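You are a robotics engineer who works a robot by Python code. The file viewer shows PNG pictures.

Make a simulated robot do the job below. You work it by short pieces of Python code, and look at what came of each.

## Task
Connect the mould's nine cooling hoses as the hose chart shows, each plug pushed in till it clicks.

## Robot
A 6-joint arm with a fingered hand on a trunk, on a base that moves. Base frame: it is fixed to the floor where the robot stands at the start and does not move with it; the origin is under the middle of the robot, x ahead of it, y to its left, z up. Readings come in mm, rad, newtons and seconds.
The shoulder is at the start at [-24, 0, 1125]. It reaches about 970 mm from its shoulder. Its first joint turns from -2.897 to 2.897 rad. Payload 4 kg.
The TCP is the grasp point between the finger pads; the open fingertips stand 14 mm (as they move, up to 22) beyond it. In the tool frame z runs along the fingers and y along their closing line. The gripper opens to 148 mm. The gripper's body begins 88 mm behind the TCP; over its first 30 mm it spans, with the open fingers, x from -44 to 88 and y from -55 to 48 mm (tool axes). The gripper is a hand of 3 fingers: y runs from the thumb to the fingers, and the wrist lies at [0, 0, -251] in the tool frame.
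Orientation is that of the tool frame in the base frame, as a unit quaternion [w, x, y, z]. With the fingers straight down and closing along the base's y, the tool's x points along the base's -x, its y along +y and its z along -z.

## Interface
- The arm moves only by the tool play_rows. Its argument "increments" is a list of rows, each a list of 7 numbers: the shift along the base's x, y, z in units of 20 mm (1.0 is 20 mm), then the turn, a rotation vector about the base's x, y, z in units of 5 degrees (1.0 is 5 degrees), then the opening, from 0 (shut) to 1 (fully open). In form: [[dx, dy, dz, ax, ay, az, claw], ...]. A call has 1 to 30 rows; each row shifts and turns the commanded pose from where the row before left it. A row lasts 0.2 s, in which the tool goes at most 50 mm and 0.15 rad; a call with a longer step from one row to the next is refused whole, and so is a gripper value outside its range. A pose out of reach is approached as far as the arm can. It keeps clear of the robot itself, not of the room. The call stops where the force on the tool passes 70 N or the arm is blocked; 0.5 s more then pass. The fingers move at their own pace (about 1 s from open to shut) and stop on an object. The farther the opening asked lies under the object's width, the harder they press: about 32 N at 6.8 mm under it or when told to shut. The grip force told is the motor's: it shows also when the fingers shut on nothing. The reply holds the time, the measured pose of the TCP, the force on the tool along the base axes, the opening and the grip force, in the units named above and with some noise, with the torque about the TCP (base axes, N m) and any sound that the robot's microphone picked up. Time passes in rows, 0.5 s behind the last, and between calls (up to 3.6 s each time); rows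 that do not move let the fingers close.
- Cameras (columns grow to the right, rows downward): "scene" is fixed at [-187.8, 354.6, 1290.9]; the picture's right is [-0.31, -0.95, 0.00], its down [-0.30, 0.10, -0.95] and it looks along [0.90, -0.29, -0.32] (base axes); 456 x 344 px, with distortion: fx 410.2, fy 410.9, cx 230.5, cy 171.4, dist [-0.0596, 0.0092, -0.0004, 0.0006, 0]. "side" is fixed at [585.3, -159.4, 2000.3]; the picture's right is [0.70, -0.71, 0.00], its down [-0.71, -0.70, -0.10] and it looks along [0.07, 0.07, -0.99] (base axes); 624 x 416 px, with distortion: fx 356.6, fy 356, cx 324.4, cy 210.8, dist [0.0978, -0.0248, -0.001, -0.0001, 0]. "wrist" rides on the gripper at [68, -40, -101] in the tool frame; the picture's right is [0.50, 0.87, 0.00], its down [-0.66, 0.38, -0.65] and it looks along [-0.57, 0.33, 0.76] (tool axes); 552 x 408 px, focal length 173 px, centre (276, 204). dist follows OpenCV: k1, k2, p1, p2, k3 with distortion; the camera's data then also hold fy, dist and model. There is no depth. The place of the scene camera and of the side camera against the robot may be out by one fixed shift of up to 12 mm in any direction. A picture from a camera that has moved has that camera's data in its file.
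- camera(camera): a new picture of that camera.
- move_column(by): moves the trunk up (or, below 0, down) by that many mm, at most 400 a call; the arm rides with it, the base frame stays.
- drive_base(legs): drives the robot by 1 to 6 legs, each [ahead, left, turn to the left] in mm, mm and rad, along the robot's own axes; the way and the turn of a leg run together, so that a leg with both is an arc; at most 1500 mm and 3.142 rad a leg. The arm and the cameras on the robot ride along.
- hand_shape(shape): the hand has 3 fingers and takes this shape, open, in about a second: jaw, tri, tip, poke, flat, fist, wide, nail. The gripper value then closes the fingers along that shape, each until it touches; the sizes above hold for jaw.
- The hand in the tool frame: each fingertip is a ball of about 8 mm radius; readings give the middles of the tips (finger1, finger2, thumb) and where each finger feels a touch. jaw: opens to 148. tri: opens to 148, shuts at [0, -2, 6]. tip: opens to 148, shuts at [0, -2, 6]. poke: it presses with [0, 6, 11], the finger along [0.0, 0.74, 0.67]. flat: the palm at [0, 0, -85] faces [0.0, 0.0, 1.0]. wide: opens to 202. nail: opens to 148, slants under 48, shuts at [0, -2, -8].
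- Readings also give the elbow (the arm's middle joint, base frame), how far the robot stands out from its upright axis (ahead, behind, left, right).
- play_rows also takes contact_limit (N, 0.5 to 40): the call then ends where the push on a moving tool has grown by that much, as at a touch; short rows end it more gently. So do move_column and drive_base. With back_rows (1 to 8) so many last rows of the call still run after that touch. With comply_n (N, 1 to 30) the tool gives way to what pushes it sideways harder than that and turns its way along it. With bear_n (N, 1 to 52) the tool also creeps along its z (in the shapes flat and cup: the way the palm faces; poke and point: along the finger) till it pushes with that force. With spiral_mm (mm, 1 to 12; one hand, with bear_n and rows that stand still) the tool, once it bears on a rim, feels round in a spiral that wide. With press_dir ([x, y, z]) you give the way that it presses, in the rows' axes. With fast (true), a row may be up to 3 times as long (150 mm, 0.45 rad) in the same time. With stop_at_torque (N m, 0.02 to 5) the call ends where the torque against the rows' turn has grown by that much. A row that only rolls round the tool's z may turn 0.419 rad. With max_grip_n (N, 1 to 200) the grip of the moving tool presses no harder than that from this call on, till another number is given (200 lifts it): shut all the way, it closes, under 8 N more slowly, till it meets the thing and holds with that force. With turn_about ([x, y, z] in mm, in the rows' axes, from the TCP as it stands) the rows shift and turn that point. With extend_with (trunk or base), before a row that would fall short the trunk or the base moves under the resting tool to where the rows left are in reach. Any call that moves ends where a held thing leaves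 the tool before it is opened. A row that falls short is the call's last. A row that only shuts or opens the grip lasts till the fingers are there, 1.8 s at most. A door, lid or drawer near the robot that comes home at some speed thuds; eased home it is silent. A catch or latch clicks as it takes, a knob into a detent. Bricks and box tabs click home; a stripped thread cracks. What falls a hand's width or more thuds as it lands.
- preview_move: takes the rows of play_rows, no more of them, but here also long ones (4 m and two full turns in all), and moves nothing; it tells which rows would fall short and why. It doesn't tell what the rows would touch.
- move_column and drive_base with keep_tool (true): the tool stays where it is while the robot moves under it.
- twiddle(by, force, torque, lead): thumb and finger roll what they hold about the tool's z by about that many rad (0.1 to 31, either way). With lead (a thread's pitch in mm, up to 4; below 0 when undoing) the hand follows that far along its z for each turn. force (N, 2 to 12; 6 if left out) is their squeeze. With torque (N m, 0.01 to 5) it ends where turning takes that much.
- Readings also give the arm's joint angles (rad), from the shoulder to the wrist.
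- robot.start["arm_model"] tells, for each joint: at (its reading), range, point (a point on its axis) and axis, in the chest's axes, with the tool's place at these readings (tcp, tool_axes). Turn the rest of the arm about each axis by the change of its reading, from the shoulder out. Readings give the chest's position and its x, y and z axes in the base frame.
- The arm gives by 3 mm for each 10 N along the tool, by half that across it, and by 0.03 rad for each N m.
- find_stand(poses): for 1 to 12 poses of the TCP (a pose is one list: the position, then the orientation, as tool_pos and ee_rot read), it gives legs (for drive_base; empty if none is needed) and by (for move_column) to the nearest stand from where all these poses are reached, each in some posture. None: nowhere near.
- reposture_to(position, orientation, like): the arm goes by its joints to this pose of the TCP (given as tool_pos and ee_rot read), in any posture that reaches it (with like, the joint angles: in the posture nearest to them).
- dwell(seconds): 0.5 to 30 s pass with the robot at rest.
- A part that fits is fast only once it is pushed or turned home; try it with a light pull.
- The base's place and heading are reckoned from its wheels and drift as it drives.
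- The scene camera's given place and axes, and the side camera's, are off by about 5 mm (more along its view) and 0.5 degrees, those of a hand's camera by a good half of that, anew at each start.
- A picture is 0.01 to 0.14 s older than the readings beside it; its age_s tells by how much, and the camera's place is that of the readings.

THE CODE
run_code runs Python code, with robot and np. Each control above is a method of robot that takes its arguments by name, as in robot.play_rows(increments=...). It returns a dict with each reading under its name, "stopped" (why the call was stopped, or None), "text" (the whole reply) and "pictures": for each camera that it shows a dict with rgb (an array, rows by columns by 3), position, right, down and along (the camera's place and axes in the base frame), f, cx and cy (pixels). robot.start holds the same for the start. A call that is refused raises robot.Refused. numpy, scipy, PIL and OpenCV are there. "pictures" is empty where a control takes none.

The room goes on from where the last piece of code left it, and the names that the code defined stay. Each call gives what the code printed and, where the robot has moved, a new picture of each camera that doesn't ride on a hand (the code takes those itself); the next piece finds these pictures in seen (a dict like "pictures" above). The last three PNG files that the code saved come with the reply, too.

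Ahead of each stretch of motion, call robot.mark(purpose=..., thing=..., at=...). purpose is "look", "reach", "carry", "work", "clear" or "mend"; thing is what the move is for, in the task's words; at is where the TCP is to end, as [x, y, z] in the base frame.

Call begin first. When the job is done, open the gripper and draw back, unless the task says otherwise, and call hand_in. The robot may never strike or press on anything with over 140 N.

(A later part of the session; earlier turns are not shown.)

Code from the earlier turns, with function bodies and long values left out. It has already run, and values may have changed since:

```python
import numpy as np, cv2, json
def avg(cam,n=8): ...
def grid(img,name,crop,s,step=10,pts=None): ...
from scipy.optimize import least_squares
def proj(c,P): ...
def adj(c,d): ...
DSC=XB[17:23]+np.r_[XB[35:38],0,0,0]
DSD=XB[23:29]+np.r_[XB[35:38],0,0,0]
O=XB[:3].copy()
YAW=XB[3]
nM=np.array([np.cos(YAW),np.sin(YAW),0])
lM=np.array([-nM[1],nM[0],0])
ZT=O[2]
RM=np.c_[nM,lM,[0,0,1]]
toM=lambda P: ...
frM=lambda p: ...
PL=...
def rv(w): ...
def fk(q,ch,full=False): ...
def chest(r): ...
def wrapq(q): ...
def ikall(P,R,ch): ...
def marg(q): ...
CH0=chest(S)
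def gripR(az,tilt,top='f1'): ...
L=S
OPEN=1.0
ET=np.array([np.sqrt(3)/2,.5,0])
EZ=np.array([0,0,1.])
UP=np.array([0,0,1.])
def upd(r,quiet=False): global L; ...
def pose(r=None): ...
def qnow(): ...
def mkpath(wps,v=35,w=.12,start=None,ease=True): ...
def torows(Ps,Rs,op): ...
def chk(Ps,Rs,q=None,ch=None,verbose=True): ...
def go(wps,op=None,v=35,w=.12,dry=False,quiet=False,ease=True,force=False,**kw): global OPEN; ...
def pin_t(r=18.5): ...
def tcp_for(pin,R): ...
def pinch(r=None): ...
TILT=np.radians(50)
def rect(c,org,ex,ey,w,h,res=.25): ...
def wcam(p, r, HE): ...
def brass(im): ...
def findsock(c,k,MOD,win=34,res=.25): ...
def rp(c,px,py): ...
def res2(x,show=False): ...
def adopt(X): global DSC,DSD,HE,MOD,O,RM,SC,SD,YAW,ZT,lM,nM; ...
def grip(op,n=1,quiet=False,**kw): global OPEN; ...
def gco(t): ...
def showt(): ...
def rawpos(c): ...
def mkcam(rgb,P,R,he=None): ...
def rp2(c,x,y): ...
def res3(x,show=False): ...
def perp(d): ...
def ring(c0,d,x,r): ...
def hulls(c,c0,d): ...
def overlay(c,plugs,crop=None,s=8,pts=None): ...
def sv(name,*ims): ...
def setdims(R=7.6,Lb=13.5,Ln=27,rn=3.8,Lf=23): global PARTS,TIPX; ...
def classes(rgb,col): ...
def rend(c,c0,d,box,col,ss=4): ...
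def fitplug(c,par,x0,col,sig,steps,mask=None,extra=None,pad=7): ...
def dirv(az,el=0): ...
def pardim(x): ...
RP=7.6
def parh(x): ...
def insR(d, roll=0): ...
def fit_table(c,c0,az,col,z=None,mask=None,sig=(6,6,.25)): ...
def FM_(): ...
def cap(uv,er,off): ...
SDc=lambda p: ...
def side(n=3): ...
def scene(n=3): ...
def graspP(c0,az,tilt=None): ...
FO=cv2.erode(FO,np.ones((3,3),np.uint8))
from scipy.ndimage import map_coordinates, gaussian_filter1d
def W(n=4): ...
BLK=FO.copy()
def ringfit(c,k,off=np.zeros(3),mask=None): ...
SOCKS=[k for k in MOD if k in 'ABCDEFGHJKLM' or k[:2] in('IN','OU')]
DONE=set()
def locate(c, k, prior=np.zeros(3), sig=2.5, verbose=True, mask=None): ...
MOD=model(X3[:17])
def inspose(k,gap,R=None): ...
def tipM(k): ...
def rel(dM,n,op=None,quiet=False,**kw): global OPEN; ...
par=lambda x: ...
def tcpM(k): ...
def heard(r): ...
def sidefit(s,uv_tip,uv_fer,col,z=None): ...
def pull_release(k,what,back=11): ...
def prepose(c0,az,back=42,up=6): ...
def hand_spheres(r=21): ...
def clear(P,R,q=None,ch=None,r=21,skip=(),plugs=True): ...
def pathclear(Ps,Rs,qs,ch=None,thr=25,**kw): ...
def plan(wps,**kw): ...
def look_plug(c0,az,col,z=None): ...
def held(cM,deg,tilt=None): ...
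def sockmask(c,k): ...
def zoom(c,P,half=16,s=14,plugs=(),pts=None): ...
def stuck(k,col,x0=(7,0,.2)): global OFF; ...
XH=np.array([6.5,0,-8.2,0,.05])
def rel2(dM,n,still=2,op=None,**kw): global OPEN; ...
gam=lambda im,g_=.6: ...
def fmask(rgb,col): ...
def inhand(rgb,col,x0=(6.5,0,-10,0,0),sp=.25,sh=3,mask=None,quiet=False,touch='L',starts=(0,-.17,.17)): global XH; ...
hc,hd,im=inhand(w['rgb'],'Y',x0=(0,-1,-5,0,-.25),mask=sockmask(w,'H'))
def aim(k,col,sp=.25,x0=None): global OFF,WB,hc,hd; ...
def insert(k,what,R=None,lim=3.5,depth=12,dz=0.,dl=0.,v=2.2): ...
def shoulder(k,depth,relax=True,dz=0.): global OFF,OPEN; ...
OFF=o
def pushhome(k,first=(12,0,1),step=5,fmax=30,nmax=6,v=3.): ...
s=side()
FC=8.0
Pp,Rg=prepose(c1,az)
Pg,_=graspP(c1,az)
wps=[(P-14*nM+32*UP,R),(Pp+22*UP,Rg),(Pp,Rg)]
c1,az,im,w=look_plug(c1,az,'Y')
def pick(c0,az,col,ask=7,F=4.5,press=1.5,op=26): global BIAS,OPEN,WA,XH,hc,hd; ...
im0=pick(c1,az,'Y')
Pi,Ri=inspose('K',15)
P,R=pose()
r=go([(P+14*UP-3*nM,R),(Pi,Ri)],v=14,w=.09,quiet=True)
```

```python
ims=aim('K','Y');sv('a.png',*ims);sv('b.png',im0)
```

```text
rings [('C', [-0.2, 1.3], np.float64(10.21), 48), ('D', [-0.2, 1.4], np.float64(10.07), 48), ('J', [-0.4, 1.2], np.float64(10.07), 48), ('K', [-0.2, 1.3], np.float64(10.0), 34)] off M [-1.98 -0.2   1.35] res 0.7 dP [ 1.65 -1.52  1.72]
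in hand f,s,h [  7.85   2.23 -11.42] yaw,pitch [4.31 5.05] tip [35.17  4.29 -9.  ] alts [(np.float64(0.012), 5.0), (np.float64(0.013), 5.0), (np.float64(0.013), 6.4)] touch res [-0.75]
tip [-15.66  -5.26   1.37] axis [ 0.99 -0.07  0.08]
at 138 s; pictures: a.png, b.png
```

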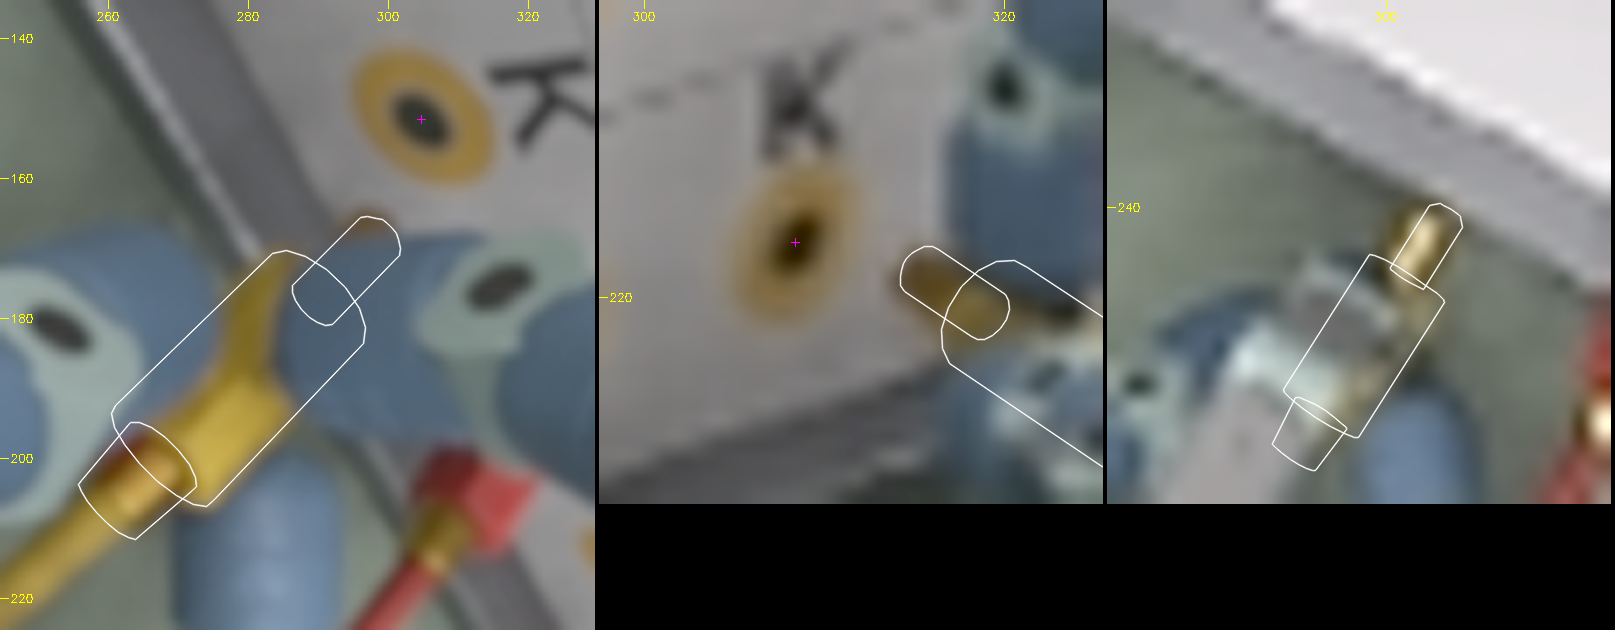

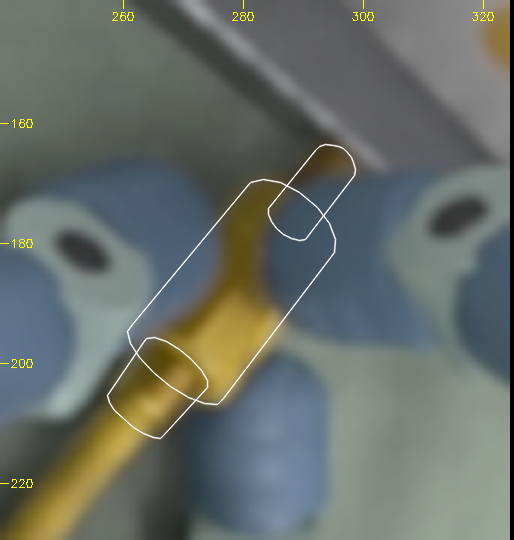

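```python
def lat(c,P0,d,x0,x1,col,half=9):
    # sideways (horizontal) offset of the plug-coloured strip between x0 and x1 along d, seen from above
    sdir=np.cross(UP,d);sdir/=np.linalg.norm(sdir);ss=np.arange(-half,half+.01,.25);xs=np.linspace(x0,x1,8)
    f=c['rgb'].astype(np.float32);ch=(f[...,0]-f[...,2]) if col!='B' else (f[...,2]-f[...,0])
    pr=np.mean([map_coordinates(ch,proj(c,P0+d*x+np.outer(ss,sdir)).T[::-1],order=3) for x in xs],0)
    pr=pr-np.median(np.r_[pr[:5],pr[-5:]]);wv=np.clip(pr-.3*pr.max(),0,None)
    return float((wv*ss).sum()/wv.sum()),float(pr.max())
sd_=side(10)
for k,col in(('H','Y'),('L','R'),('OUT2','R')):
    print(k,lat(sd_,MOD[k],nM,-26,-12,col,14),lat(sd_,MOD[k],nM,-36,-30,'Y',10))
P,R=pose();c0=P+R@hc-OFF;print('nose',lat(sd_,c0,R@hd,17,25,'Y'))
print(zoom(sd_,MOD['H']).shape);sv('a.png',*[zoom(sd_,MOD[k]-20*nM,12,18,plugs=[(MOD[k]-13.7*nM,nM)]) for k in('H','L','OUT2')])
```

```text
H (0.6249647145612378, 123.53502655029297) (0.7394525053677803, 77.52932739257812)
L (-0.33657269137353124, 103.34089660644531) (-0.7836317766914265, 65.48818969726562)
OUT2 (-0.09100270756342291, 106.97286987304688) (0.9198222785789625, 64.48502349853516)
nose (1.2503238865259962, 52.82315444946289)
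(448, 448, 3)
at 138 s; pictures: a.png
```

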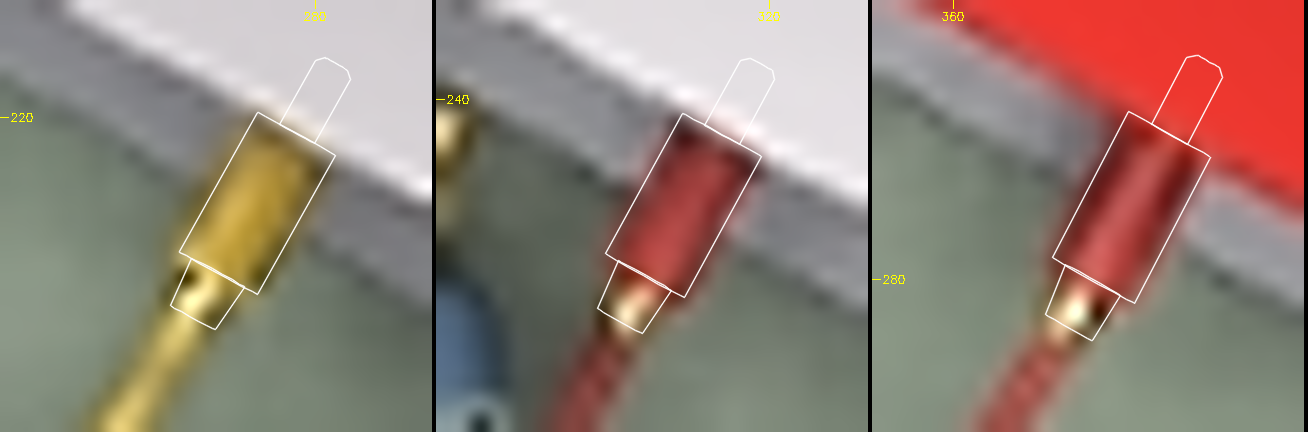

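```python
def inhand(rgb,col,x0=(6.5,0,-10,0,0),sp=.25,sh=3,mask=None,quiet=False,touch='L',starts=(0,-.15,.15),ext=None):
    global XH
    c=mkcam(rgb,np.zeros(3),np.eye(3));T_=(L.get('touch') if isinstance(touch,str) else touch) or [None]*3
    t=[gco(t) if isinstance(t,(list,tuple,np.ndarray)) else None for t in T_]
    def ex(x):
        o=[0.]
        if t[1] is not None and t[2] is not None:
            m=(t[1]+t[2])/2;o.append((x[1]+(m[0]-x[0])*x[3]-m[1])/.35)
        if t[0] is not None:o.append((x[2]+(t[0][0]-x[0])*x[4]+(RP-.3)/np.cos(x[4])-t[0][2])/.6)
        if ext:o.append(ext(*parh(x)))
        return np.array(o)
    M=fmask(rgb,col)*(1 if mask is None else mask);out=[]
    for dp in (starts if sp>.06 else (0,)):
        xs=np.array(x0,float)+[0,0,0,-.7*dp,dp]
        x,e=fitplug(c,parh,xs,col,[5,3,sh,.25,sp],[.3,.3,.3,.015,.015],M,ex);out.append((e+(ex(x)**2).sum()*.0005,x))
    out.sort(key=lambda o:o[0]);e,x=out[0];XH=x;c0,d=parh(x)
    if not quiet:print('in hand',x[:3],'yaw,pitch',np.degrees(x[3:]),'tip',gco(c0+TIPX*d),'alts',[(round(float(o[0]),3),round(float(np.degrees(o[1][4])),1)) for o in out],'res',ex(x)[1:])
    return c0,d,gam(overlay(c,[(c0,d)],(240,140,325,230),6),.75)
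def aim(k,col,sp=.25,x0=None,useside=True):
    global OFF,hc,hd,WB
    WB=W(8);s=scene();sd_=side(6);OFF=locate(WB,k,OFF);m=sockmask(WB,k);P,R=pose()
    hc,hd,_=inhand(WB['rgb'],col,x0=XH if x0 is None else x0,sp=sp,mask=m,starts=(0,.12))
    dl,pk=lat(sd_,P+R@hc-OFF,R@hd,18,25,'Y');print('top view: nose offset %.1f peak %.0f'%(dl,pk))
    if useside and pk>18 and abs(dl)<4.5:
        sdir=np.cross(UP,R@hd);sdir/=np.linalg.norm(sdir);Q=R@(hc+21.5*hd)+dl*sdir
        vr=Q+P-sd_['position'];vr/=np.linalg.norm(vr);nn=np.cross(vr,R@hd);nn/=np.linalg.norm(nn)
        hc,hd,_=inhand(WB['rgb'],col,x0=XH,sp=sp,mask=m,starts=(0,),ext=lambda c0,d:((R@(c0+21.5*d)-Q)@nn)/.35)
    print('tip',tipM(k),'axis',(R@hd)@RM);pl=[(P+R@hc-OFF,R@hd)]
    return [gam(overlay(WB,[(P+R@hc,R@hd)],(245,135,330,225),7,proj(WB,[MOD[k]+OFF])),.7),gam(zoom(s,MOD[k]-12*nM,14,18,plugs=pl,pts=proj(s,[MOD[k]])),.8),gam(zoom(sd_,MOD[k]-30*nM,14,18,plugs=pl),.8)]
ims=aim('K','Y');sv('a.png',*ims)
im,dep,snap=insert('K','yellow hose',R=insR(hd),lim=3,depth=10);sv('b.png',im)
```

```text
rings [('C', [-0.2, 1.3], np.float64(10.2), 48), ('D', [-0.2, 1.4], np.float64(10.06), 48), ('J', [-0.3, 1.3], np.float64(10.06), 48), ('K', [-0.2, 1.3], np.float64(10.0), 34)] off M [-1.97 -0.19  1.34] res 0.6 dP [ 1.65 -1.52  1.72]
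in hand [  7.84   2.26 -11.49] yaw,pitch [3.9 6.1] tip [35.12  4.12 -8.57] alts [(0.013, 6.1), (0.013, 5.0)] res [-0.49]
top view: nose offset 1.2 peak 53
in hand [  7.47   2.04 -11.32] yaw,pitch [2.72 7.27] tip [34.72  3.33 -7.84] alts [(0.015, 7.3)] res [-0.59  1.39]
tip [-16.12  -4.31   2.54] axis [ 0.99 -0.04  0.12]
STOPPED stopped in row 6: the force on the tool changed by as much as was asked; the commanded pose now lies on the row's line, as far along as the tool got
depth 4.1 pinch off axis [-0.3 -0.9] F [ 0.3  0.2 -0.3] [] 3.3 t 140.8
tips(f,s,h) [[10.7, -0.2, 5.1], [-0.0, 15.5, -9.5], [0.5, -11.5, -8.6]] touch [None, [0.6, 10.7, -11.0], [0.3, -5.6, -10.9]]
depth by picture 3.6 [ 0.5 -0.1 -0.9]
at 141 s; pictures: scene, side, a.png, b.png
```

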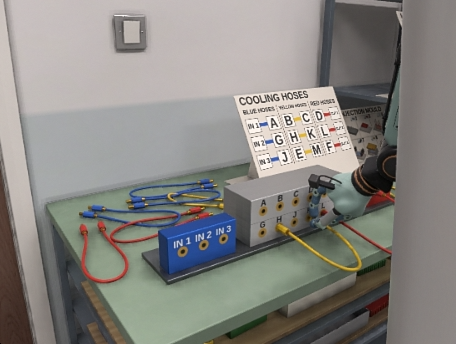

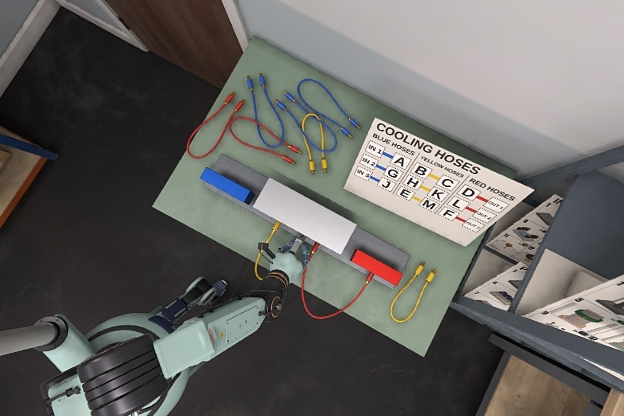

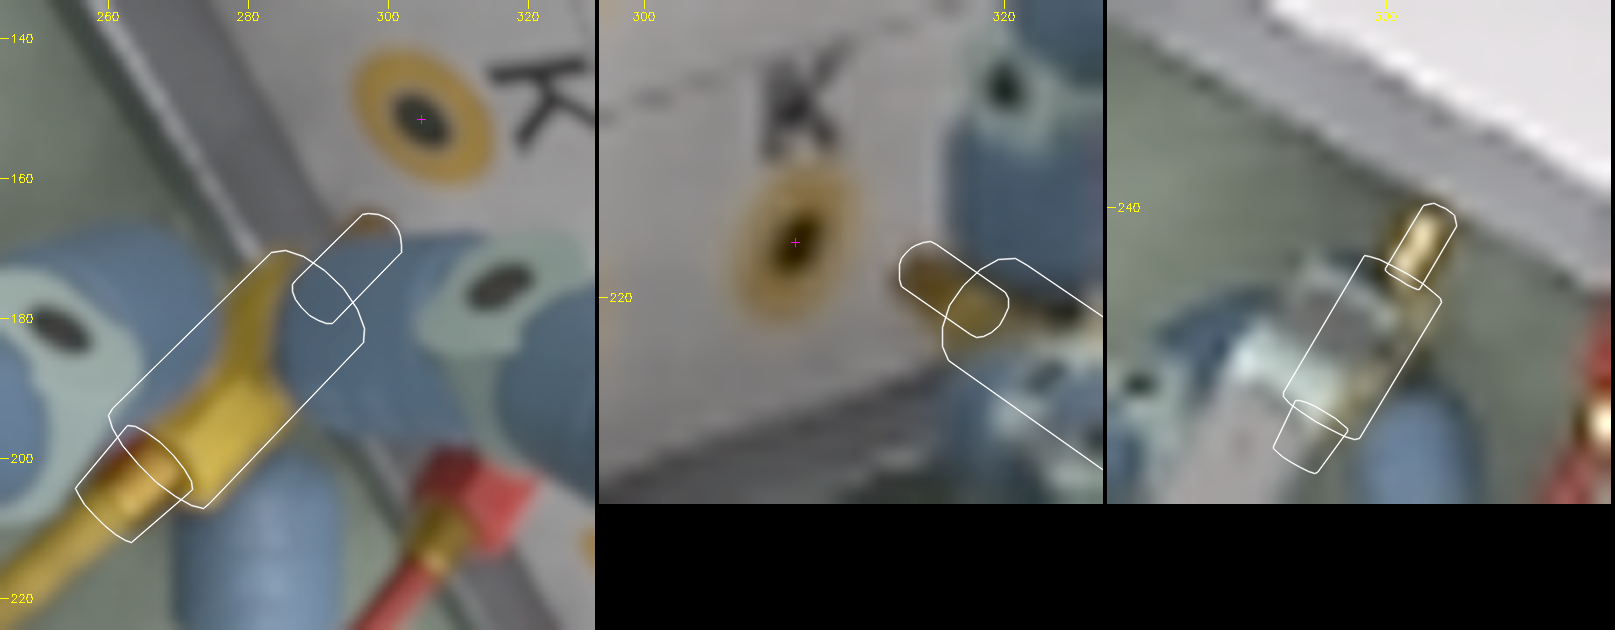

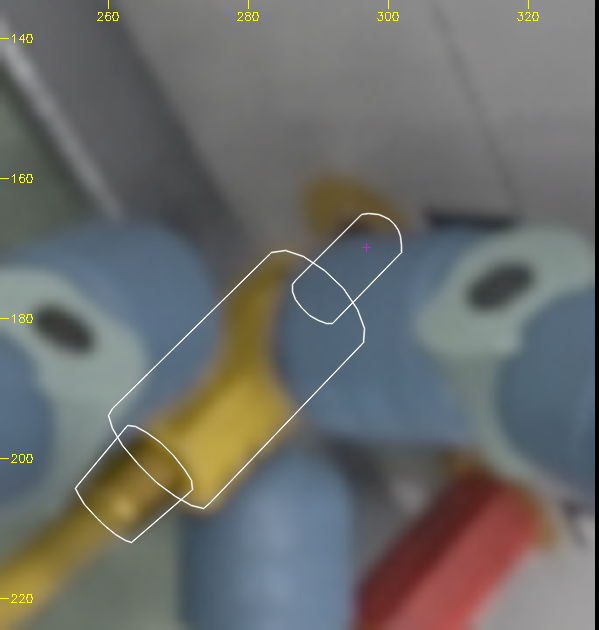

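```python
def deeper(k,col,d=7,F=9):
    r=rel([d,0,.3],4,op=4/148,max_grip_n=F,quiet=True);print(tcpM(k),FM_(),heard(r),r['gripper_force']);showt()
    w=W(4);o=locate(w,k,OFF,verbose=False);P,R=pose()
    h2,d2,_=inhand(w['rgb'],col,x0=XH-[1,0,0,0,0],sp=.05,mask=sockmask(w,k));t=(P+R@(h2+TIPX*d2)-MOD[k]-o)@RM;print('tip',t,(R@d2)@RM)
    return gam(overlay(w,[(P+R@h2,R@d2)],(245,135,330,235),7,proj(w,[MOD[k]+o])),.7),t[0]
im,dep=deeper('K','Y');sv('a.png',im)
```

```text
[-25.07   1.5   14.2 ] [-4.71  0.63  0.4 ] [] 8.8
tips(f,s,h) [[5.9, 0.2, 4.1], [-0.3, 14.2, -9.5], [0.5, -11.5, -8.6]] touch [[11.1, 2.4, -3.1], [0.0, 8.1, -10.5], [1.5, -6.1, -9.8]]
in hand [  6.64   1.26 -11.51] yaw,pitch [5.33 5.07] tip [33.91  3.8  -9.08] alts [(0.024, 5.1)] res [-0.74 -1.08]
tip [ 7.06 -0.98  0.19] [ 1.   -0.05 -0.04]
at 142 s; pictures: scene, side, a.png
```

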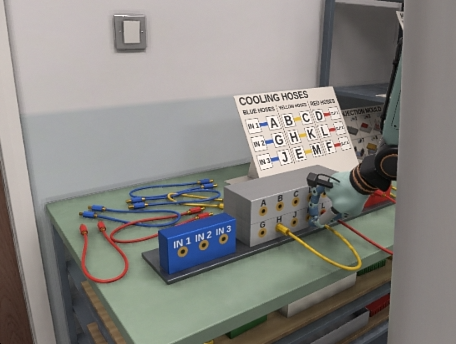

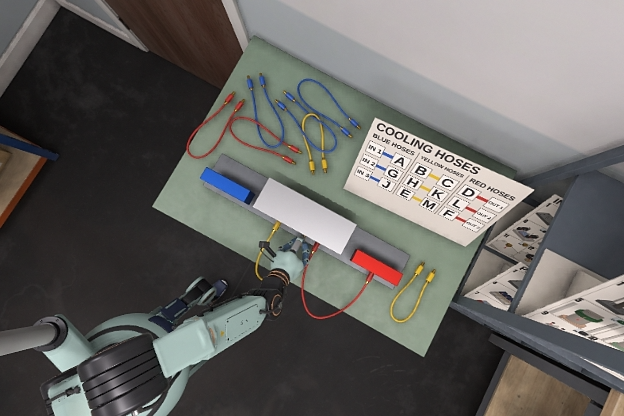

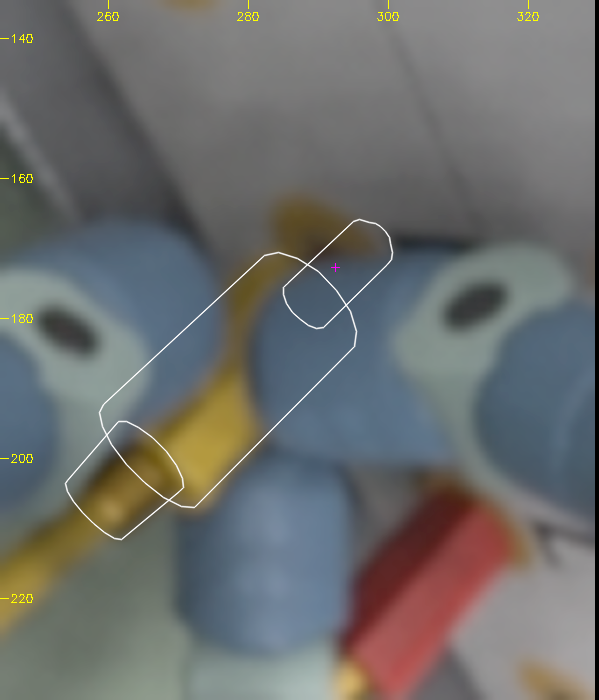

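```python
def shoulder(k,depth,tilt=58,dz=0.,yaw=0.,roll=0.):
    global OFF,OPEN
    F=FM_();P,R0=pose();R=rv(nM*np.radians(roll))@gripR(YAW+np.radians(yaw),np.radians(tilt));tp=R@(-6*ET+5.5*EZ)
    tgt=MOD[k]+OFF+nM*(depth-41.2-8.5)+UP*(-1.0+dz)-tp
    robot.mark(purpose='work',thing='push plug home in '+k,at=list(map(float,tgt+12*nM)))
    P1=P+nM*min(-1,F[0]*.45)
    Ps,Rs=mkpath([(tgt,R)],v=7,w=.09,start=(P1,R0),ease=False)
    OPEN=21/148;rows=[list(map(float,np.r_[(P1-P)/20,0,0,0,OPEN])),[0,0,0,0,0,0,OPEN]]+torows(Ps,Rs,OPEN)
    r=upd(robot.play_rows(increments=rows),True)
    w=W(4);o=locate(w,k,OFF,verbose=False,mask=FO*BLK);OFF_=OFF;OFF=o
    par=lambda x:(MOD[k]+o+dirv(YAW+x[1],x[2])*(x[0]-TIPX),dirv(YAW+x[1],x[2]))
    x,e=fitplug(w,par,[depth,0,.02],COL,[3,.025,.035],[.3,.015,.015],fmask(w['rgb'],COL)*sockmask(w,k))
    im=gam(overlay(w,[par(x)],(245,135,330,225),6),.7)
    c0,d=par(x);tgt=c0-d*(13.7+8.0)+UP*(-1.0+dz)-tp;err=(tgt-pose()[0])@RM
    print('stuck depth %.1f yaw %.1f pitch %.1f e %.3f'%(x[0],np.degrees(x[1]),np.degrees(x[2]),e),'shoulder err',err.round(1),FM_().round(1))
    if x[0]<2.5 or np.abs(err).max()>7:print('CHECK');return im,False
    r=rel2(err,1,4,op=0,max_grip_n=8.5);print('closed',FM_().round(1),r['gripper_force'],r['grip_width']);showt()
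    return im,r['grip_width']<11.2
COL='Y'
im,ok=shoulder('K',7)
if ok:
    ok=pushhome('K',(15,0,1.5));showt()
w=W(3);sv('a.png',im,gam(overlay(w,[],(245,135,330,225),6),.7))
```

```text
stuck depth 7.1 yaw -2.8 pitch 1.3 e 0.020 shoulder err [-0.6  1.6  0.6] [-0.6  0.4  0. ]
closed [-0.3 -0.1  0.5] 6.7 9.3
tips(f,s,h) [[11.6, -0.3, 5.3], [-0.4, 10.9, -8.8], [0.5, -9.0, -8.0]] touch [[15.9, 1.3, -1.5], [1.0, 5.9, -8.6], [1.0, -3.5, -7.5]]
0 tcp [-37.1   1.8   8.3] F [-22.6  -0.8   4.6] grip 5.0 11.2 [] 
1 tcp [-32.5  -0.6  10.5] F [-14.3  -1.3   1. ] grip 5.3 11.0 ['heard: snap'] 
tips(f,s,h) [[8.4, -1.0, 2.8], [-2.1, 10.7, -9.9], [0.5, -9.0, -8.0]] touch [[12.4, 0.7, -3.2], [0.1, 6.8, -10.6], [4.6, -6.5, -8.2]]
at 147 s; pictures: scene, side, a.png
```

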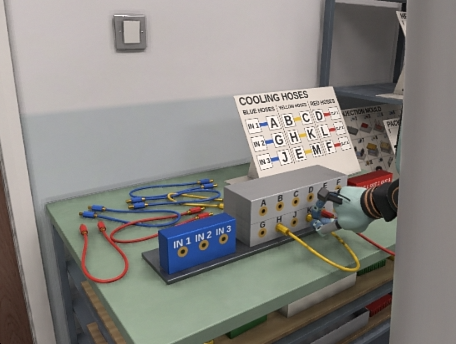

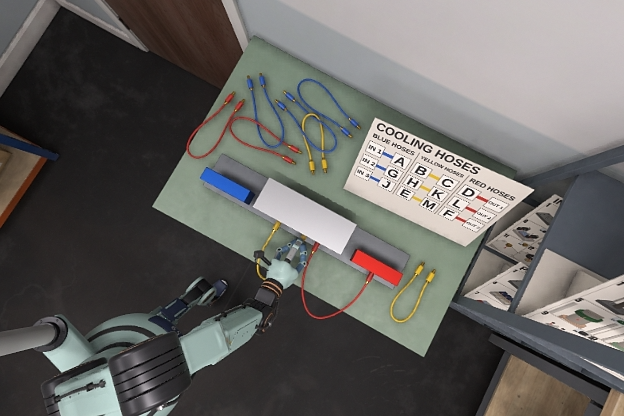

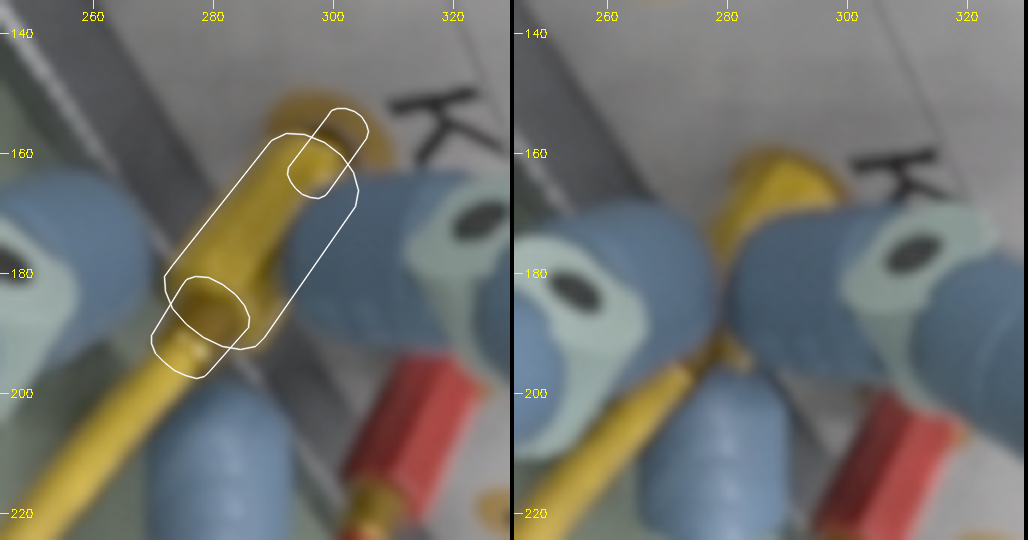

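```python
DONE.add('K')
im0=pull_release('K','yellow hose',13)
s=side(6)
PLW={}
for k,(a,b) in PL.items():
    if k[:2] in('Yb','Rc'):continue
    print(k,end=' ');PLW[k]=sidefit(s,a,b,k[0])
def chest_at(n,l,hdg):
    b=frM([n,l,0]);b[2]=0;Rz=rv([0,0,YAW+np.radians(hdg)]);return b+Rz@np.array([-52.3,1.9,1129.9]),Rz@CH0[1]
def best(P,R,ch):
    s_=[q for q in ikall(P,R,ch)];s_.sort(key=lambda q:q[4]);return [(q.round(2).tolist(),round(float(marg(q)),2)) for q in s_[:1]]
hc,hd=parh([8,0,-11,0,0])
for st in((-400,185,4),):
    ch=chest_at(*st);print(st)
    for k in('Yc1','Ra1','Ra2','Rb1','Rb2','Ba1','Bb1'):
        Pg,Rg=graspP(*PLW[k]);print(k,best(Pg,Rg,ch),{a:round(float(b[0])) for a,b in clear(Pg,Rg).items() if b[0]<15 and a!='table'})
    for k in('M','E','D','OUT1','OUT3'):
        R=gripR(YAW,np.radians(58));print(k,best(MOD[k]-50*nM+8*UP,R,ch))
sv('a.png',im0)
```

```text
pull [-39.3   0.9   9.2] [ 1.5 -0.3  2.5] []
Ra1 side fit M [272.2  410.25   7.6 ] dir -7.2 err 0.06
Ra2 side fit M [266.4 370.7   7.6] dir -7.7 err 0.07
Ba1 side fit M [347.7  374.52   7.6 ] dir 42.0 err 0.25
Ba2 side fit M [375.48 344.85   7.6 ] dir 42.6 err 0.24
Bb1 side fit M [334.39 250.28   7.6 ] dir 76.7 err 0.28
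Bb2 side fit M [373.37 241.57   7.6 ] dir 74.4 err 0.31
Bc1 side fit M [358.29  26.13   7.6 ] dir -103.3 err 0.30
Bc2 side fit M [397.55  15.51   7.6 ] dir -104.9 err 0.32
Rb1 side fit M [188.56 145.58   7.6 ] dir -89.5 err 0.07
Rb2 side fit M [228.64 144.9    7.6 ] dir -91.4 err 0.07
Ya1 side fit M [206.67  67.82   7.6 ] dir -142.4 err 0.06
Ya2 side fit M [230.89  35.09   7.6 ] dir -141.8 err 0.08
Yc1 side fit M [  78.   -384.66    7.6 ] dir -4.3 err 0.07
Yc2 side fit M [  75.71 -424.75    7.6 ] dir -3.7 err 0.07
(-400, 185, 4)
Yc1 [([1.13, 1.07, 1.2, -1.73, -0.8, 2.17], 0.83)] {'red': -6, 'plate': -2}
Ra1 [([-0.39, 0.85, 1.57, 1.19, -0.51, 0.27], 0.99)] {}
Ra2 [([-0.33, 0.81, 1.66, 1.04, -0.51, 0.39], 0.9)] {}
Rb1 [([-0.19, 1.0, 1.21, 2.22, -1.27, 0.23], 0.64)] {}
Rb2 [([-0.17, 1.13, 0.91, 2.27, -1.38, 0.1], 0.6)] {}
Ba1 [([-0.02, 0.98, 1.24, -1.62, -0.48, 2.22], 0.78)] {}
Bb1 [] {}
M [([1.12, 0.68, 2.34, -1.11, -1.09, 1.17], 0.22)]
E [([1.06, 0.49, 2.49, -1.07, -1.06, 1.21], 0.07)]
D [([0.97, 0.46, 2.6, -0.94, -1.1, 1.13], -0.04)]
OUT1 [([1.24, 0.73, 2.07, -1.34, -1.04, 1.43], 0.5)]
OUT3 [([1.31, 0.85, 1.76, -1.52, -1.04, 1.65], 0.81)]
at 149 s; pictures: scene, side, a.png
```

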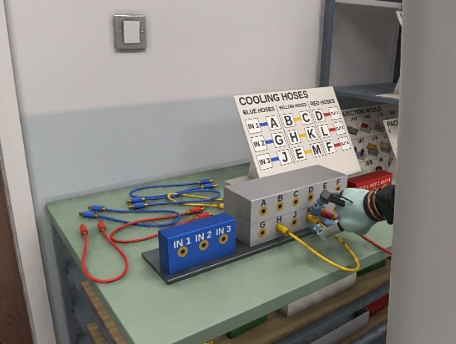

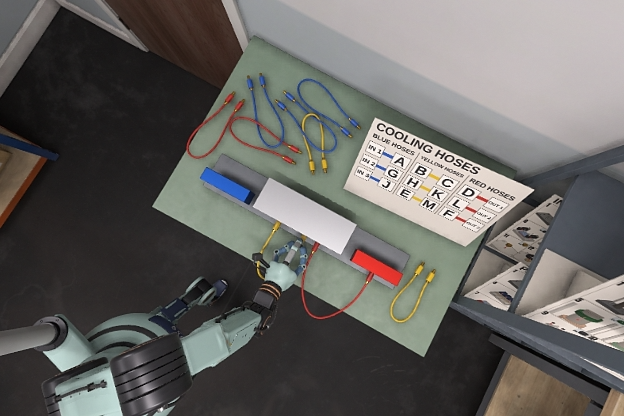

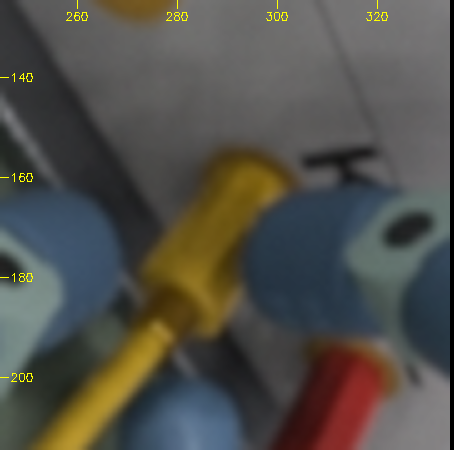

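```python
def wristd(P,R,ch): 
    W_=P-251*R[:,2];return np.linalg.norm(ch[1].T@(W_-ch[0])-[30,0,0])
for j4 in(.3,.6,2.3,2.45,2.56):
    p,r_=fk([0,.5,j4,0,0,0],CH0);print(j4,wristd(p,r_,CH0))
need={k:graspP(*PLW[k]) for k in('Yc1','Ra1','Rb1')}
for k in('M','E','D','F'):need[k]=(MOD[k]-52*nM+8*UP,gripR(YAW,np.radians(58)))
for n_ in(-500,-480,-460,-440):
  for l_ in(180,220,260):
    ch=chest_at(n_,l_,4);print(n_,l_,{k:int(wristd(*v,ch)) for k,v in need.items()})
```

```text
0.3 723.0260470778265
0.6 710.1030246021095
2.3 364.34149501772566
2.45 316.63704194109954
2.56 280.55500420324205
-500 180 {'Yc1': 685, 'Ra1': 654, 'Rb1': 733, 'M': 401, 'E': 360, 'D': 330, 'F': 393}
-500 220 {'Yc1': 718, 'Ra1': 639, 'Rb1': 725, 'M': 431, 'E': 389, 'D': 356, 'F': 423}
-500 260 {'Yc1': 751, 'Ra1': 627, 'Rb1': 719, 'M': 463, 'E': 419, 'D': 385, 'F': 456}
-480 180 {'Yc1': 674, 'Ra1': 635, 'Rb1': 714, 'M': 388, 'E': 346, 'D': 315, 'F': 380}
-480 220 {'Yc1': 707, 'Ra1': 620, 'Rb1': 706, 'M': 419, 'E': 376, 'D': 342, 'F': 411}
-480 260 {'Yc1': 741, 'Ra1': 608, 'Rb1': 699, 'M': 452, 'E': 407, 'D': 371, 'F': 445}
-460 180 {'Yc1': 663, 'Ra1': 617, 'Rb1': 694, 'M': 376, 'E': 332, 'D': 300, 'F': 368}
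-460 220 {'Yc1': 696, 'Ra1': 602, 'Rb1': 686, 'M': 408, 'E': 363, 'D': 328, 'F': 400}
-460 260 {'Yc1': 730, 'Ra1': 589, 'Rb1': 680, 'M': 442, 'E': 396, 'D': 359, 'F': 434}
-440 180 {'Yc1': 652, 'Ra1': 599, 'Rb1': 675, 'M': 365, 'E': 320, 'D': 286, 'F': 356}
-440 220 {'Yc1': 686, 'Ra1': 584, 'Rb1': 666, 'M': 398, 'E': 352, 'D': 316, 'F': 390}
-440 260 {'Yc1': 721, 'Ra1': 570, 'Rb1': 660, 'M': 432, 'E': 385, 'D': 347, 'F': 424}
at 149 s; pictures: none, as the robot has not moved
```

```python
P,R=pose();Pg,Rg=graspP(*PLW['Yc1'])
Rm=gripR(YAW-np.radians(3),TILT)
wps=[(P-12*nM+45*UP,R),(frM([-70,-190,135]),Rm)]
plan(wps)
robot.mark(purpose='reach',thing='yellow hose on the right, first plug',at=list(map(float,Pg)))
r=go(wps,op=26/148,quiet=True)
wpre=W();o_pre=locate(wpre,'OUT1',OFF,mask=FO)
tg=frM([-450,225,0]);b=np.array(L['robot x, y, heading']);dd=rv([0,0,-b[2]])@np.r_[tg[:2]-b[:2],0]
r=upd(robot.drive_base(legs=[[float(dd[0]),float(dd[1]),0.35]],keep_tool=True));print(r['robot x, y, heading'],r['chest position'],r['ee_rot'])
wpost=W();o_post=locate(wpost,'OUT1',o_pre,mask=FO,sig=6)
sv('a.png',wpre['rgb'],wpost['rgb'])
```

```text
rows 9 ikerr 0.0001 margin 0.30 maxstep 0.13 minJ6 0.71 qend [ 0.69  0.52  1.85 -1.56 -0.72  1.98]
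clear {'mould': (17.1, 'sph0', 'row0'), 'table': (22.4, 'sph23', 'row0'), 'plugL': (9.4, 'sph12', 'row0'), 'plugK': (1.0, 'sph10', 'row0')}
rings [('E', [1.0, -0.5], np.float64(9.97), 17), ('F', [1.3, -0.7], np.float64(10.07), 48), ('M', [1.1, -0.7], np.float64(10.14), 48), ('OUT1', [0.1, -0.6], np.float64(11.48), 27), ('OUT3', [-0.2, -0.4], np.float64(11.14), 29)] off M [-2.45  0.66  0.47] res 1.1 dP [ 0.98 -1.88  2.43]
tool_pos: [548.3, -262.6, 995.3] | wrist_force: [-0.5, 0.2, -1.1] | moment: [0.01, 0.01, -0.01] | grip_width: 25.7 | gripper_force: 0.1 | fingertips: [[18.0, 10.7, 5.8], [-18.4, 11.5, 6.4], [-0.3, -19.8, 6.1]] | joint angles: [1.178, 0.536, 0.0, 1.934, -1.597, -0.836, 1.897]
[58.6, 37.1, 0.355] [8.7, 18.7, 1128.2] [0.058, 0.84, 0.339, 0.419]
rings [] off M [-2.45  0.66  0.47] res None dP [ 0.3  -1.78  3.31]
at 155 s; pictures: scene, side, a.png
```

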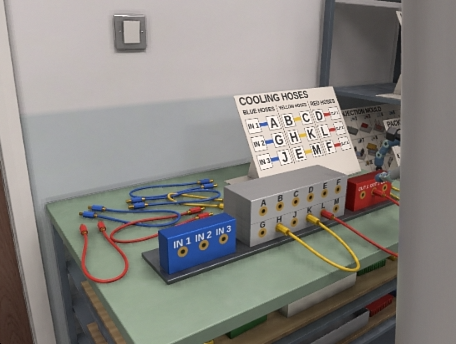

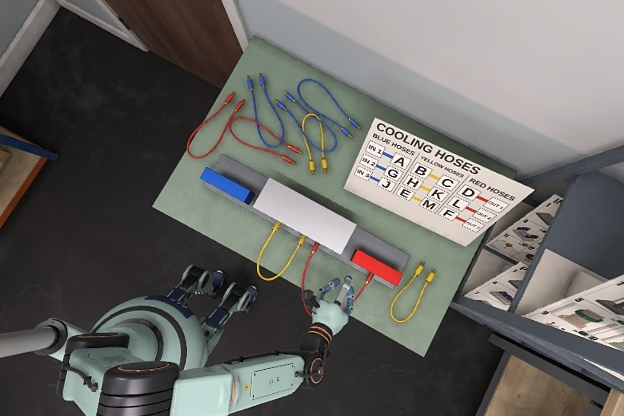

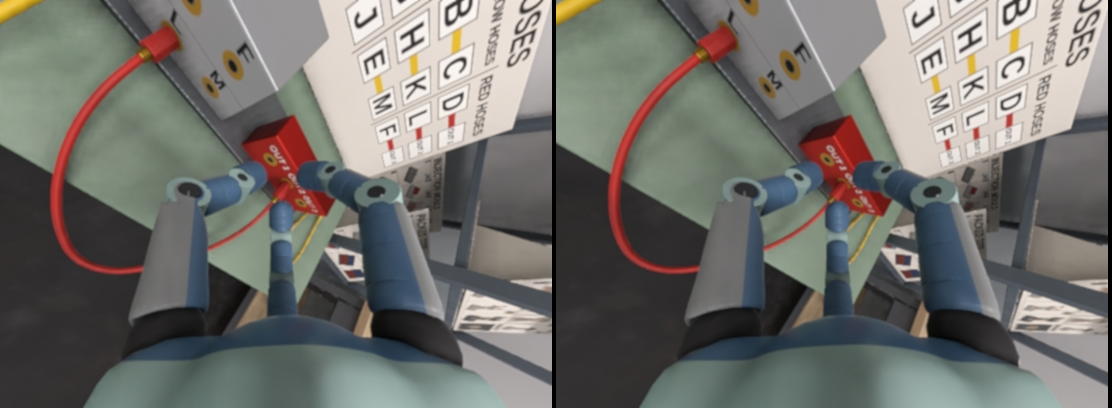

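```python
TWR=np.eye(3);TWt=np.zeros(3)
def xcam(c):
    q=dict(c);q['position']=TWR@c['position']+TWt
    for k in('right','down','along'):q[k]=TWR@c[k]
    return q
def side(n=3): return xcam(adj(avg('side',n),DSD))
def scene(n=3): return xcam(adj(avg('scene',n),DSC))
def applyT(dth,t,ctr):
    global TWR,TWt,O,YAW,nM,lM,RM,MOD,ZT
    Rz=rv([0,0,dth]);tt=ctr+t-Rz@ctr
    TWR=Rz@TWR;TWt=Rz@TWt+tt;O=Rz@O+tt;YAW+=dth;ZT=O[2]
    nM=np.array([np.cos(YAW),np.sin(YAW),0]);lM=np.array([-nM[1],nM[0],0]);RM=np.c_[nM,lM,UP]
    MOD={k:Rz@v+tt for k,v in MOD.items()}
    for k in PLW:PLW[k]=(Rz@PLW[k][0]+tt,PLW[k][1]+dth)
def coarse(c,rng=24,mask=None):
    mask=FO if mask is None else mask
    f=c['rgb'].astype(np.float32);b=cv2.GaussianBlur((f[...,1]-f[...,2])/(f.sum(2)+20),(0,0),.8)*mask
    a=np.arange(10)*np.pi/5;E=np.outer(np.cos(a),lM)+np.outer(np.sin(a),UP)
    ks=[k for k in SOCKS if k not in DONE and 40<(MOD[k]-c['position'])@c['along'] and np.linalg.norm(MOD[k]-c['position'])<330]
    Pin=np.vstack([MOD[k]+8*E for k in ks]);Pout=np.vstack([MOD[k]+14*E for k in ks]+[MOD[k]+1.5*E for k in ks]);bs=(-1e9,None)
    for dn in np.arange(-rng,rng+1,1.5):
        for dl in np.arange(-rng,rng+1,1.5):
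            o=dn*nM+dl*lM+UP
            s_=map_coordinates(b,proj(c,Pin+o).T[::-1],order=1).sum()-.5*map_coordinates(b,proj(c,Pout+o).T[::-1],order=1).sum()
            if s_>bs[0]:bs=(s_,o)
    return bs[1],ks
def ringobs(c,off,ks):
    out={}
    for k in ks:
        o=ringfit(c,k,off,FO)
        if o and o['n']>=20:out[k]=o
    return out
def rigid(c,obs,off,yaw_sig=.02):
    ctr=np.mean([MOD[k] for k in obs],0)
    f=lambda x:np.r_[np.concatenate([(proj(c,rv([0,0,x[3]])@(MOD[k]-ctr)+ctr+x[:3])[0]-o['uv'])/.3 for k,o in obs.items()]),(x[2]-1)/1.2,x[3]/yaw_sig]
    s_=least_squares(f,np.r_[off,0],loss='soft_l1');print(list(obs),'shift M',s_.x[:3]@RM,'yaw deg %.2f'%np.degrees(s_.x[3]),'res',np.abs(s_.fun).max().round(1),'sd yaw %.2f'%np.degrees(np.sqrt(np.linalg.inv(s_.jac.T@s_.jac)[3,3])))
    return s_.x,ctr
o1,ks=coarse(wpre);ob1=ringobs(wpre,o1,ks);x1,c1_=rigid(wpre,ob1,o1)
o2,ks=coarse(wpost);ob2=ringobs(wpost,o2,ks);x2,c2_=rigid(wpost,ob2,o2)
print(o1@RM,o2@RM)
```

```text
['F', 'M', 'OUT1', 'OUT3'] shift M [-2.93  1.12  0.98] yaw deg 0.03 res 0.6 sd yaw 0.18
['F', 'M', 'OUT1', 'OUT3'] shift M [0.77 7.05 0.93] yaw deg 0.17 res 0.7 sd yaw 0.19
[-3.   1.5  1. ] [-0.   7.5  1. ]
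at 155 s; pictures: none, as the robot has not moved
```

```python
applyT(x2[3]-x1[3],np.r_[(x2-x1)[:2],0],c2_)
c1,az=PLW['Yc1']
for dy in(4,8,12):
    Pg,Rg=graspP(c1,az+np.radians(dy));print(dy,{a:(round(float(b[0]),1),b[1]) for a,b in clear(Pg,Rg).items() if b[0]<15})
DY=np.radians(10)
Pg,Rg=graspP(c1,az+DY);Pp,_=prepose(c1,az+DY)
wps=[(frM([-10,-385,110]),Rg),(Pp,Rg)]
plan(wps+[(Pg,Rg)])
```

```text
4 {'red': (-2.0, 26), 'plate': (-0.8, 24), 'table': (-1.4, 11)}
8 {'red': (1.9, 26), 'plate': (1.2, 24), 'table': (-1.4, 11)}
12 {'red': (6.0, 26), 'plate': (3.4, 24), 'table': (-1.4, 11)}
rows 12 ikerr 0.0323 margin -0.10 maxstep 0.45 minJ6 0.84 qend [ 1.12  1.66 -0.07 -2.19 -1.19  2.84]
clear {'red': (4.0, 'sph26', 'row12'), 'plate': (2.3, 'sph24', 'row12'), 'table': (-1.4, 'sph11', 'row12')}
at 155 s; pictures: none, as the robot has not moved
```

```python
ch=chest(L);print(toM(np.r_[L['robot x, y, heading'][:2],0]),ch[0],ch[1][2])
for dy in(4,6,8,10):
    Pg,Rg=graspP(c1,az+np.radians(dy));Pp,_=prepose(c1,az+np.radians(dy));print(dy,wristd(Pg,Rg,ch),wristd(Pp,Rg,ch))
for k in('Ra1','Rb1'):print(k,wristd(*graspP(*PLW[k]),ch))
print('D',wristd(MOD['D']-52*nM+8*UP,gripR(YAW,np.radians(58)),ch))
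```

```text
[-455.87  232.65 -860.67] [   8.7   18.7 1128.2] [-0.13  0.    0.99]
4 715.7548726487182 696.9025436636019
6 721.8060449893308 704.1090388236574
8 727.9876787615017 711.4572111614092
10 734.2890441275798 718.9339028205526
Ra1 595.2681209811661
Rb1 681.0719455437497
D 334.6828475802225
at 155 s; pictures: none, as the robot has not moved
```

```python
def reloc(typ=np.array([-2.3,.7,0]),ys=.004,rng=24):
    w=W();o,ks=coarse(w,rng);ob=ringobs(w,o,ks);x,c_=rigid(w,ob,o,ys)
    applyT(x[3],np.r_[(x[:3]-RM@typ)[:2],0],c_);return w
r=upd(robot.drive_base(legs=[[4.,-32.,0.]]),True);print(r['robot x, y, heading'])
w=reloc()
c1,az=PLW['Yc1'];DY=np.radians(9)
Pg,Rg=graspP(c1,az+DY);Pp,_=prepose(c1,az+DY);print(wristd(Pg,Rg,chest(L)))
wps=[(frM([-5,-385,115]),Rg),(Pp,Rg)]
b_=plan(wps+[(Pg,Rg)])
r=go(wps,quiet=True)
c1,az,im,w=look_plug(c1,az,'Y');sv('a.png',im,w['rgb'])
```

```text
[69.7, 8.6, 0.358]
['F', 'M', 'OUT1', 'OUT3'] shift M [-0.8   1.1   2.18] yaw deg 0.22 res 1.0 sd yaw 0.17
704.2153285989139
rows 11 ikerr 0.0001 margin 0.54 maxstep 0.21 minJ6 0.84 qend [ 1.1   1.31  0.68 -1.99 -0.98  2.46]
clear {'red': (2.9, 'sph26', 'row11'), 'plate': (1.7, 'sph24', 'row11'), 'table': (-1.4, 'sph11', 'row11')}
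wrist fit M [  75.38 -384.04    7.6 ] dir -4.4 moved [-2.6  0.6  0. ] err 0.014 dP [-1.8   0.15  2.  ]
at 159 s; pictures: scene, side, a.png
```

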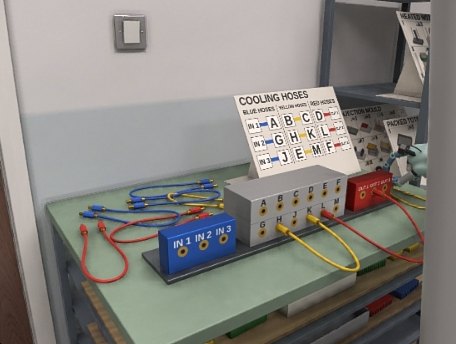

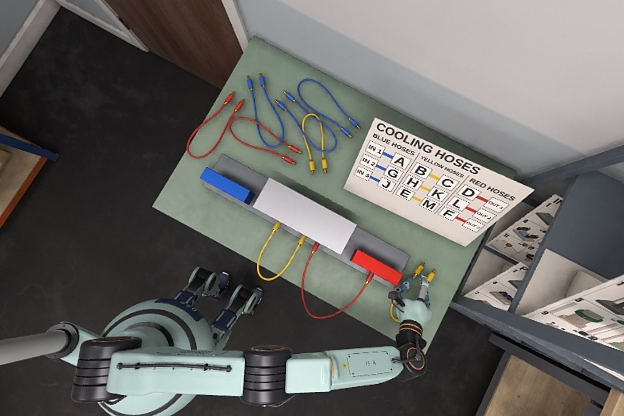

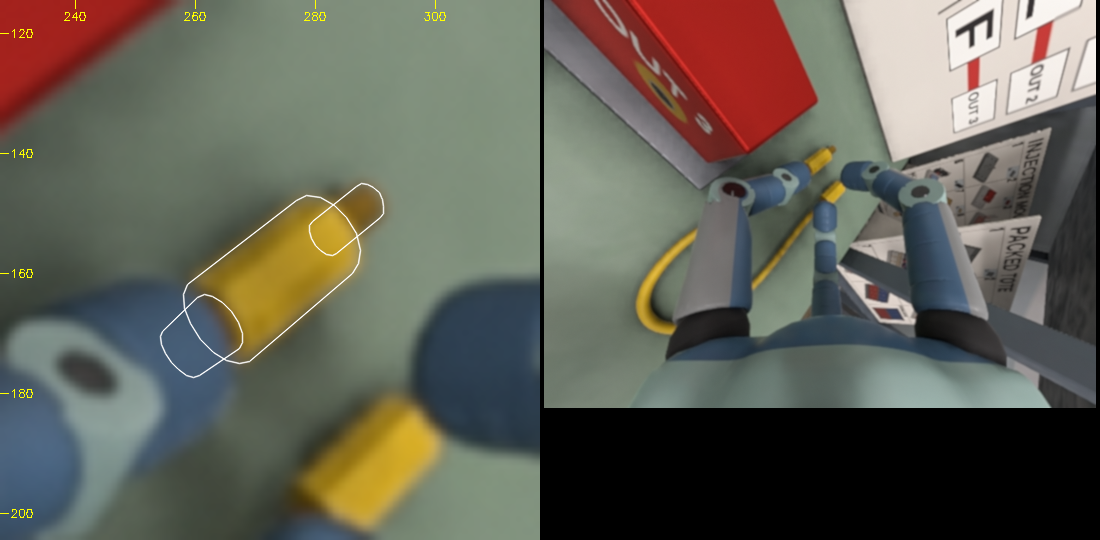

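```python
COL='Y'
im0=pick(c1+.7*lM,az+DY,'Y');sv('a.png',im0)
```

```text
STOPPED stopped in row 5: the force on the tool changed by as much as was asked; the commanded pose now lies on the row's line, as far along as the tool got
down: TCP-Pg [0.3 0.6 2.6] F [-0.6 -1.3  1.4]
tips(f,s,h) [[17.9, 0.3, 12.3], [-2.8, 17.9, -12.0], [-1.8, -17.2, -12.1]] touch [None, None, [2.1, -16.3, -21.9]]
grip 3.4 13.7 [ 0.1 -0.   1.2] None
tips(f,s,h) [[10.0, -0.6, 5.5], [1.6, 15.1, -9.4], [-0.2, -12.0, -9.8]] touch [None, [1.0, 9.6, -10.3], [0.1, -6.3, -10.7]]
in hand [  9.32   1.89 -11.29] yaw,pitch [3.76 4.41] tip [36.68  3.68 -9.17] alts [(0.019, 4.4), (0.02, 1.6), (0.02, 4.4)] res [-1.02]
in hand [  9.96   2.01 -11.53] yaw,pitch [5.65 0.13] tip [ 37.32   4.72 -11.47] alts [(0.021, 0.1)] res [-1.66]
at 163 s; pictures: scene, side, a.png
```

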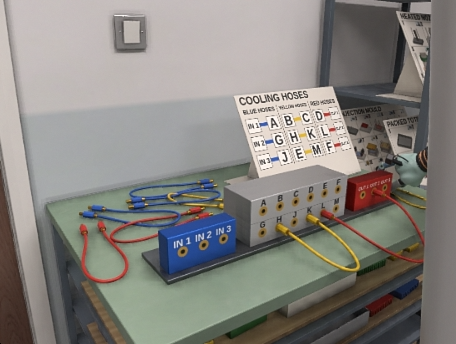

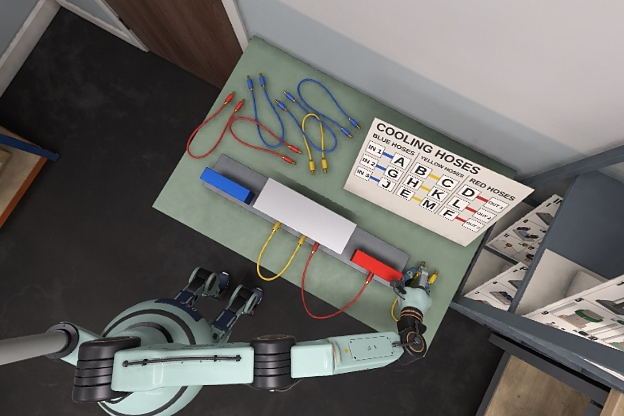

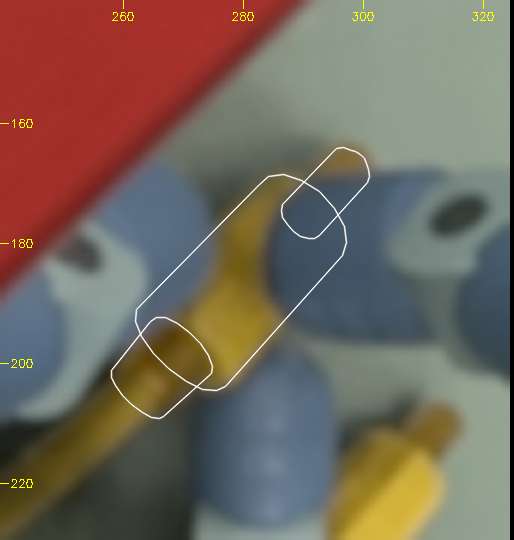

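```python
robot.mark(purpose='carry',thing='yellow hose, first plug to M',at=list(map(float,inspose('M',15)[0])))
P,R=pose()
wps=[(P+22*UP-6*nM-2*lM,R),held([10,-388,110],3),held([-55,-345,200],0),held([-60,-260,215],0)]
plan(wps,r=15,v=25)
r=go(wps,v=25,quiet=True);showt();print(r['gripper_force'],r['grip_width'])
s=scene();sd_=side();w=W()
sv('a.png',grid(s['rgb'],None,(280,80,440,280),4),grid(sd_['rgb'],None,(300,230,440,380),5))
sv('b.png',grid(w['rgb'],None,(0,0,552,408),2,20))
```

```text
rows 16 ikerr 0.0002 margin 0.55 maxstep 0.09 minJ6 0.96 qend [ 1.25  0.46  1.74 -1.87 -0.96  2.21]
clear {'red': (2.7, 'sph26', 'row0'), 'plate': (4.2, 'sph25', 'row0'), 'table': (0.4, 'sph21', 'row0')}
STOPPED stopped in row 7: the held thing left the tool; the commanded pose is now the measured one
tips(f,s,h) [[11.1, 0.4, 6.4], [-0.5, 8.5, -5.7], [0.8, -8.6, -6.7]] touch []
2.3 11.3
at 165 s; pictures: scene, side, a.png, b.png
```

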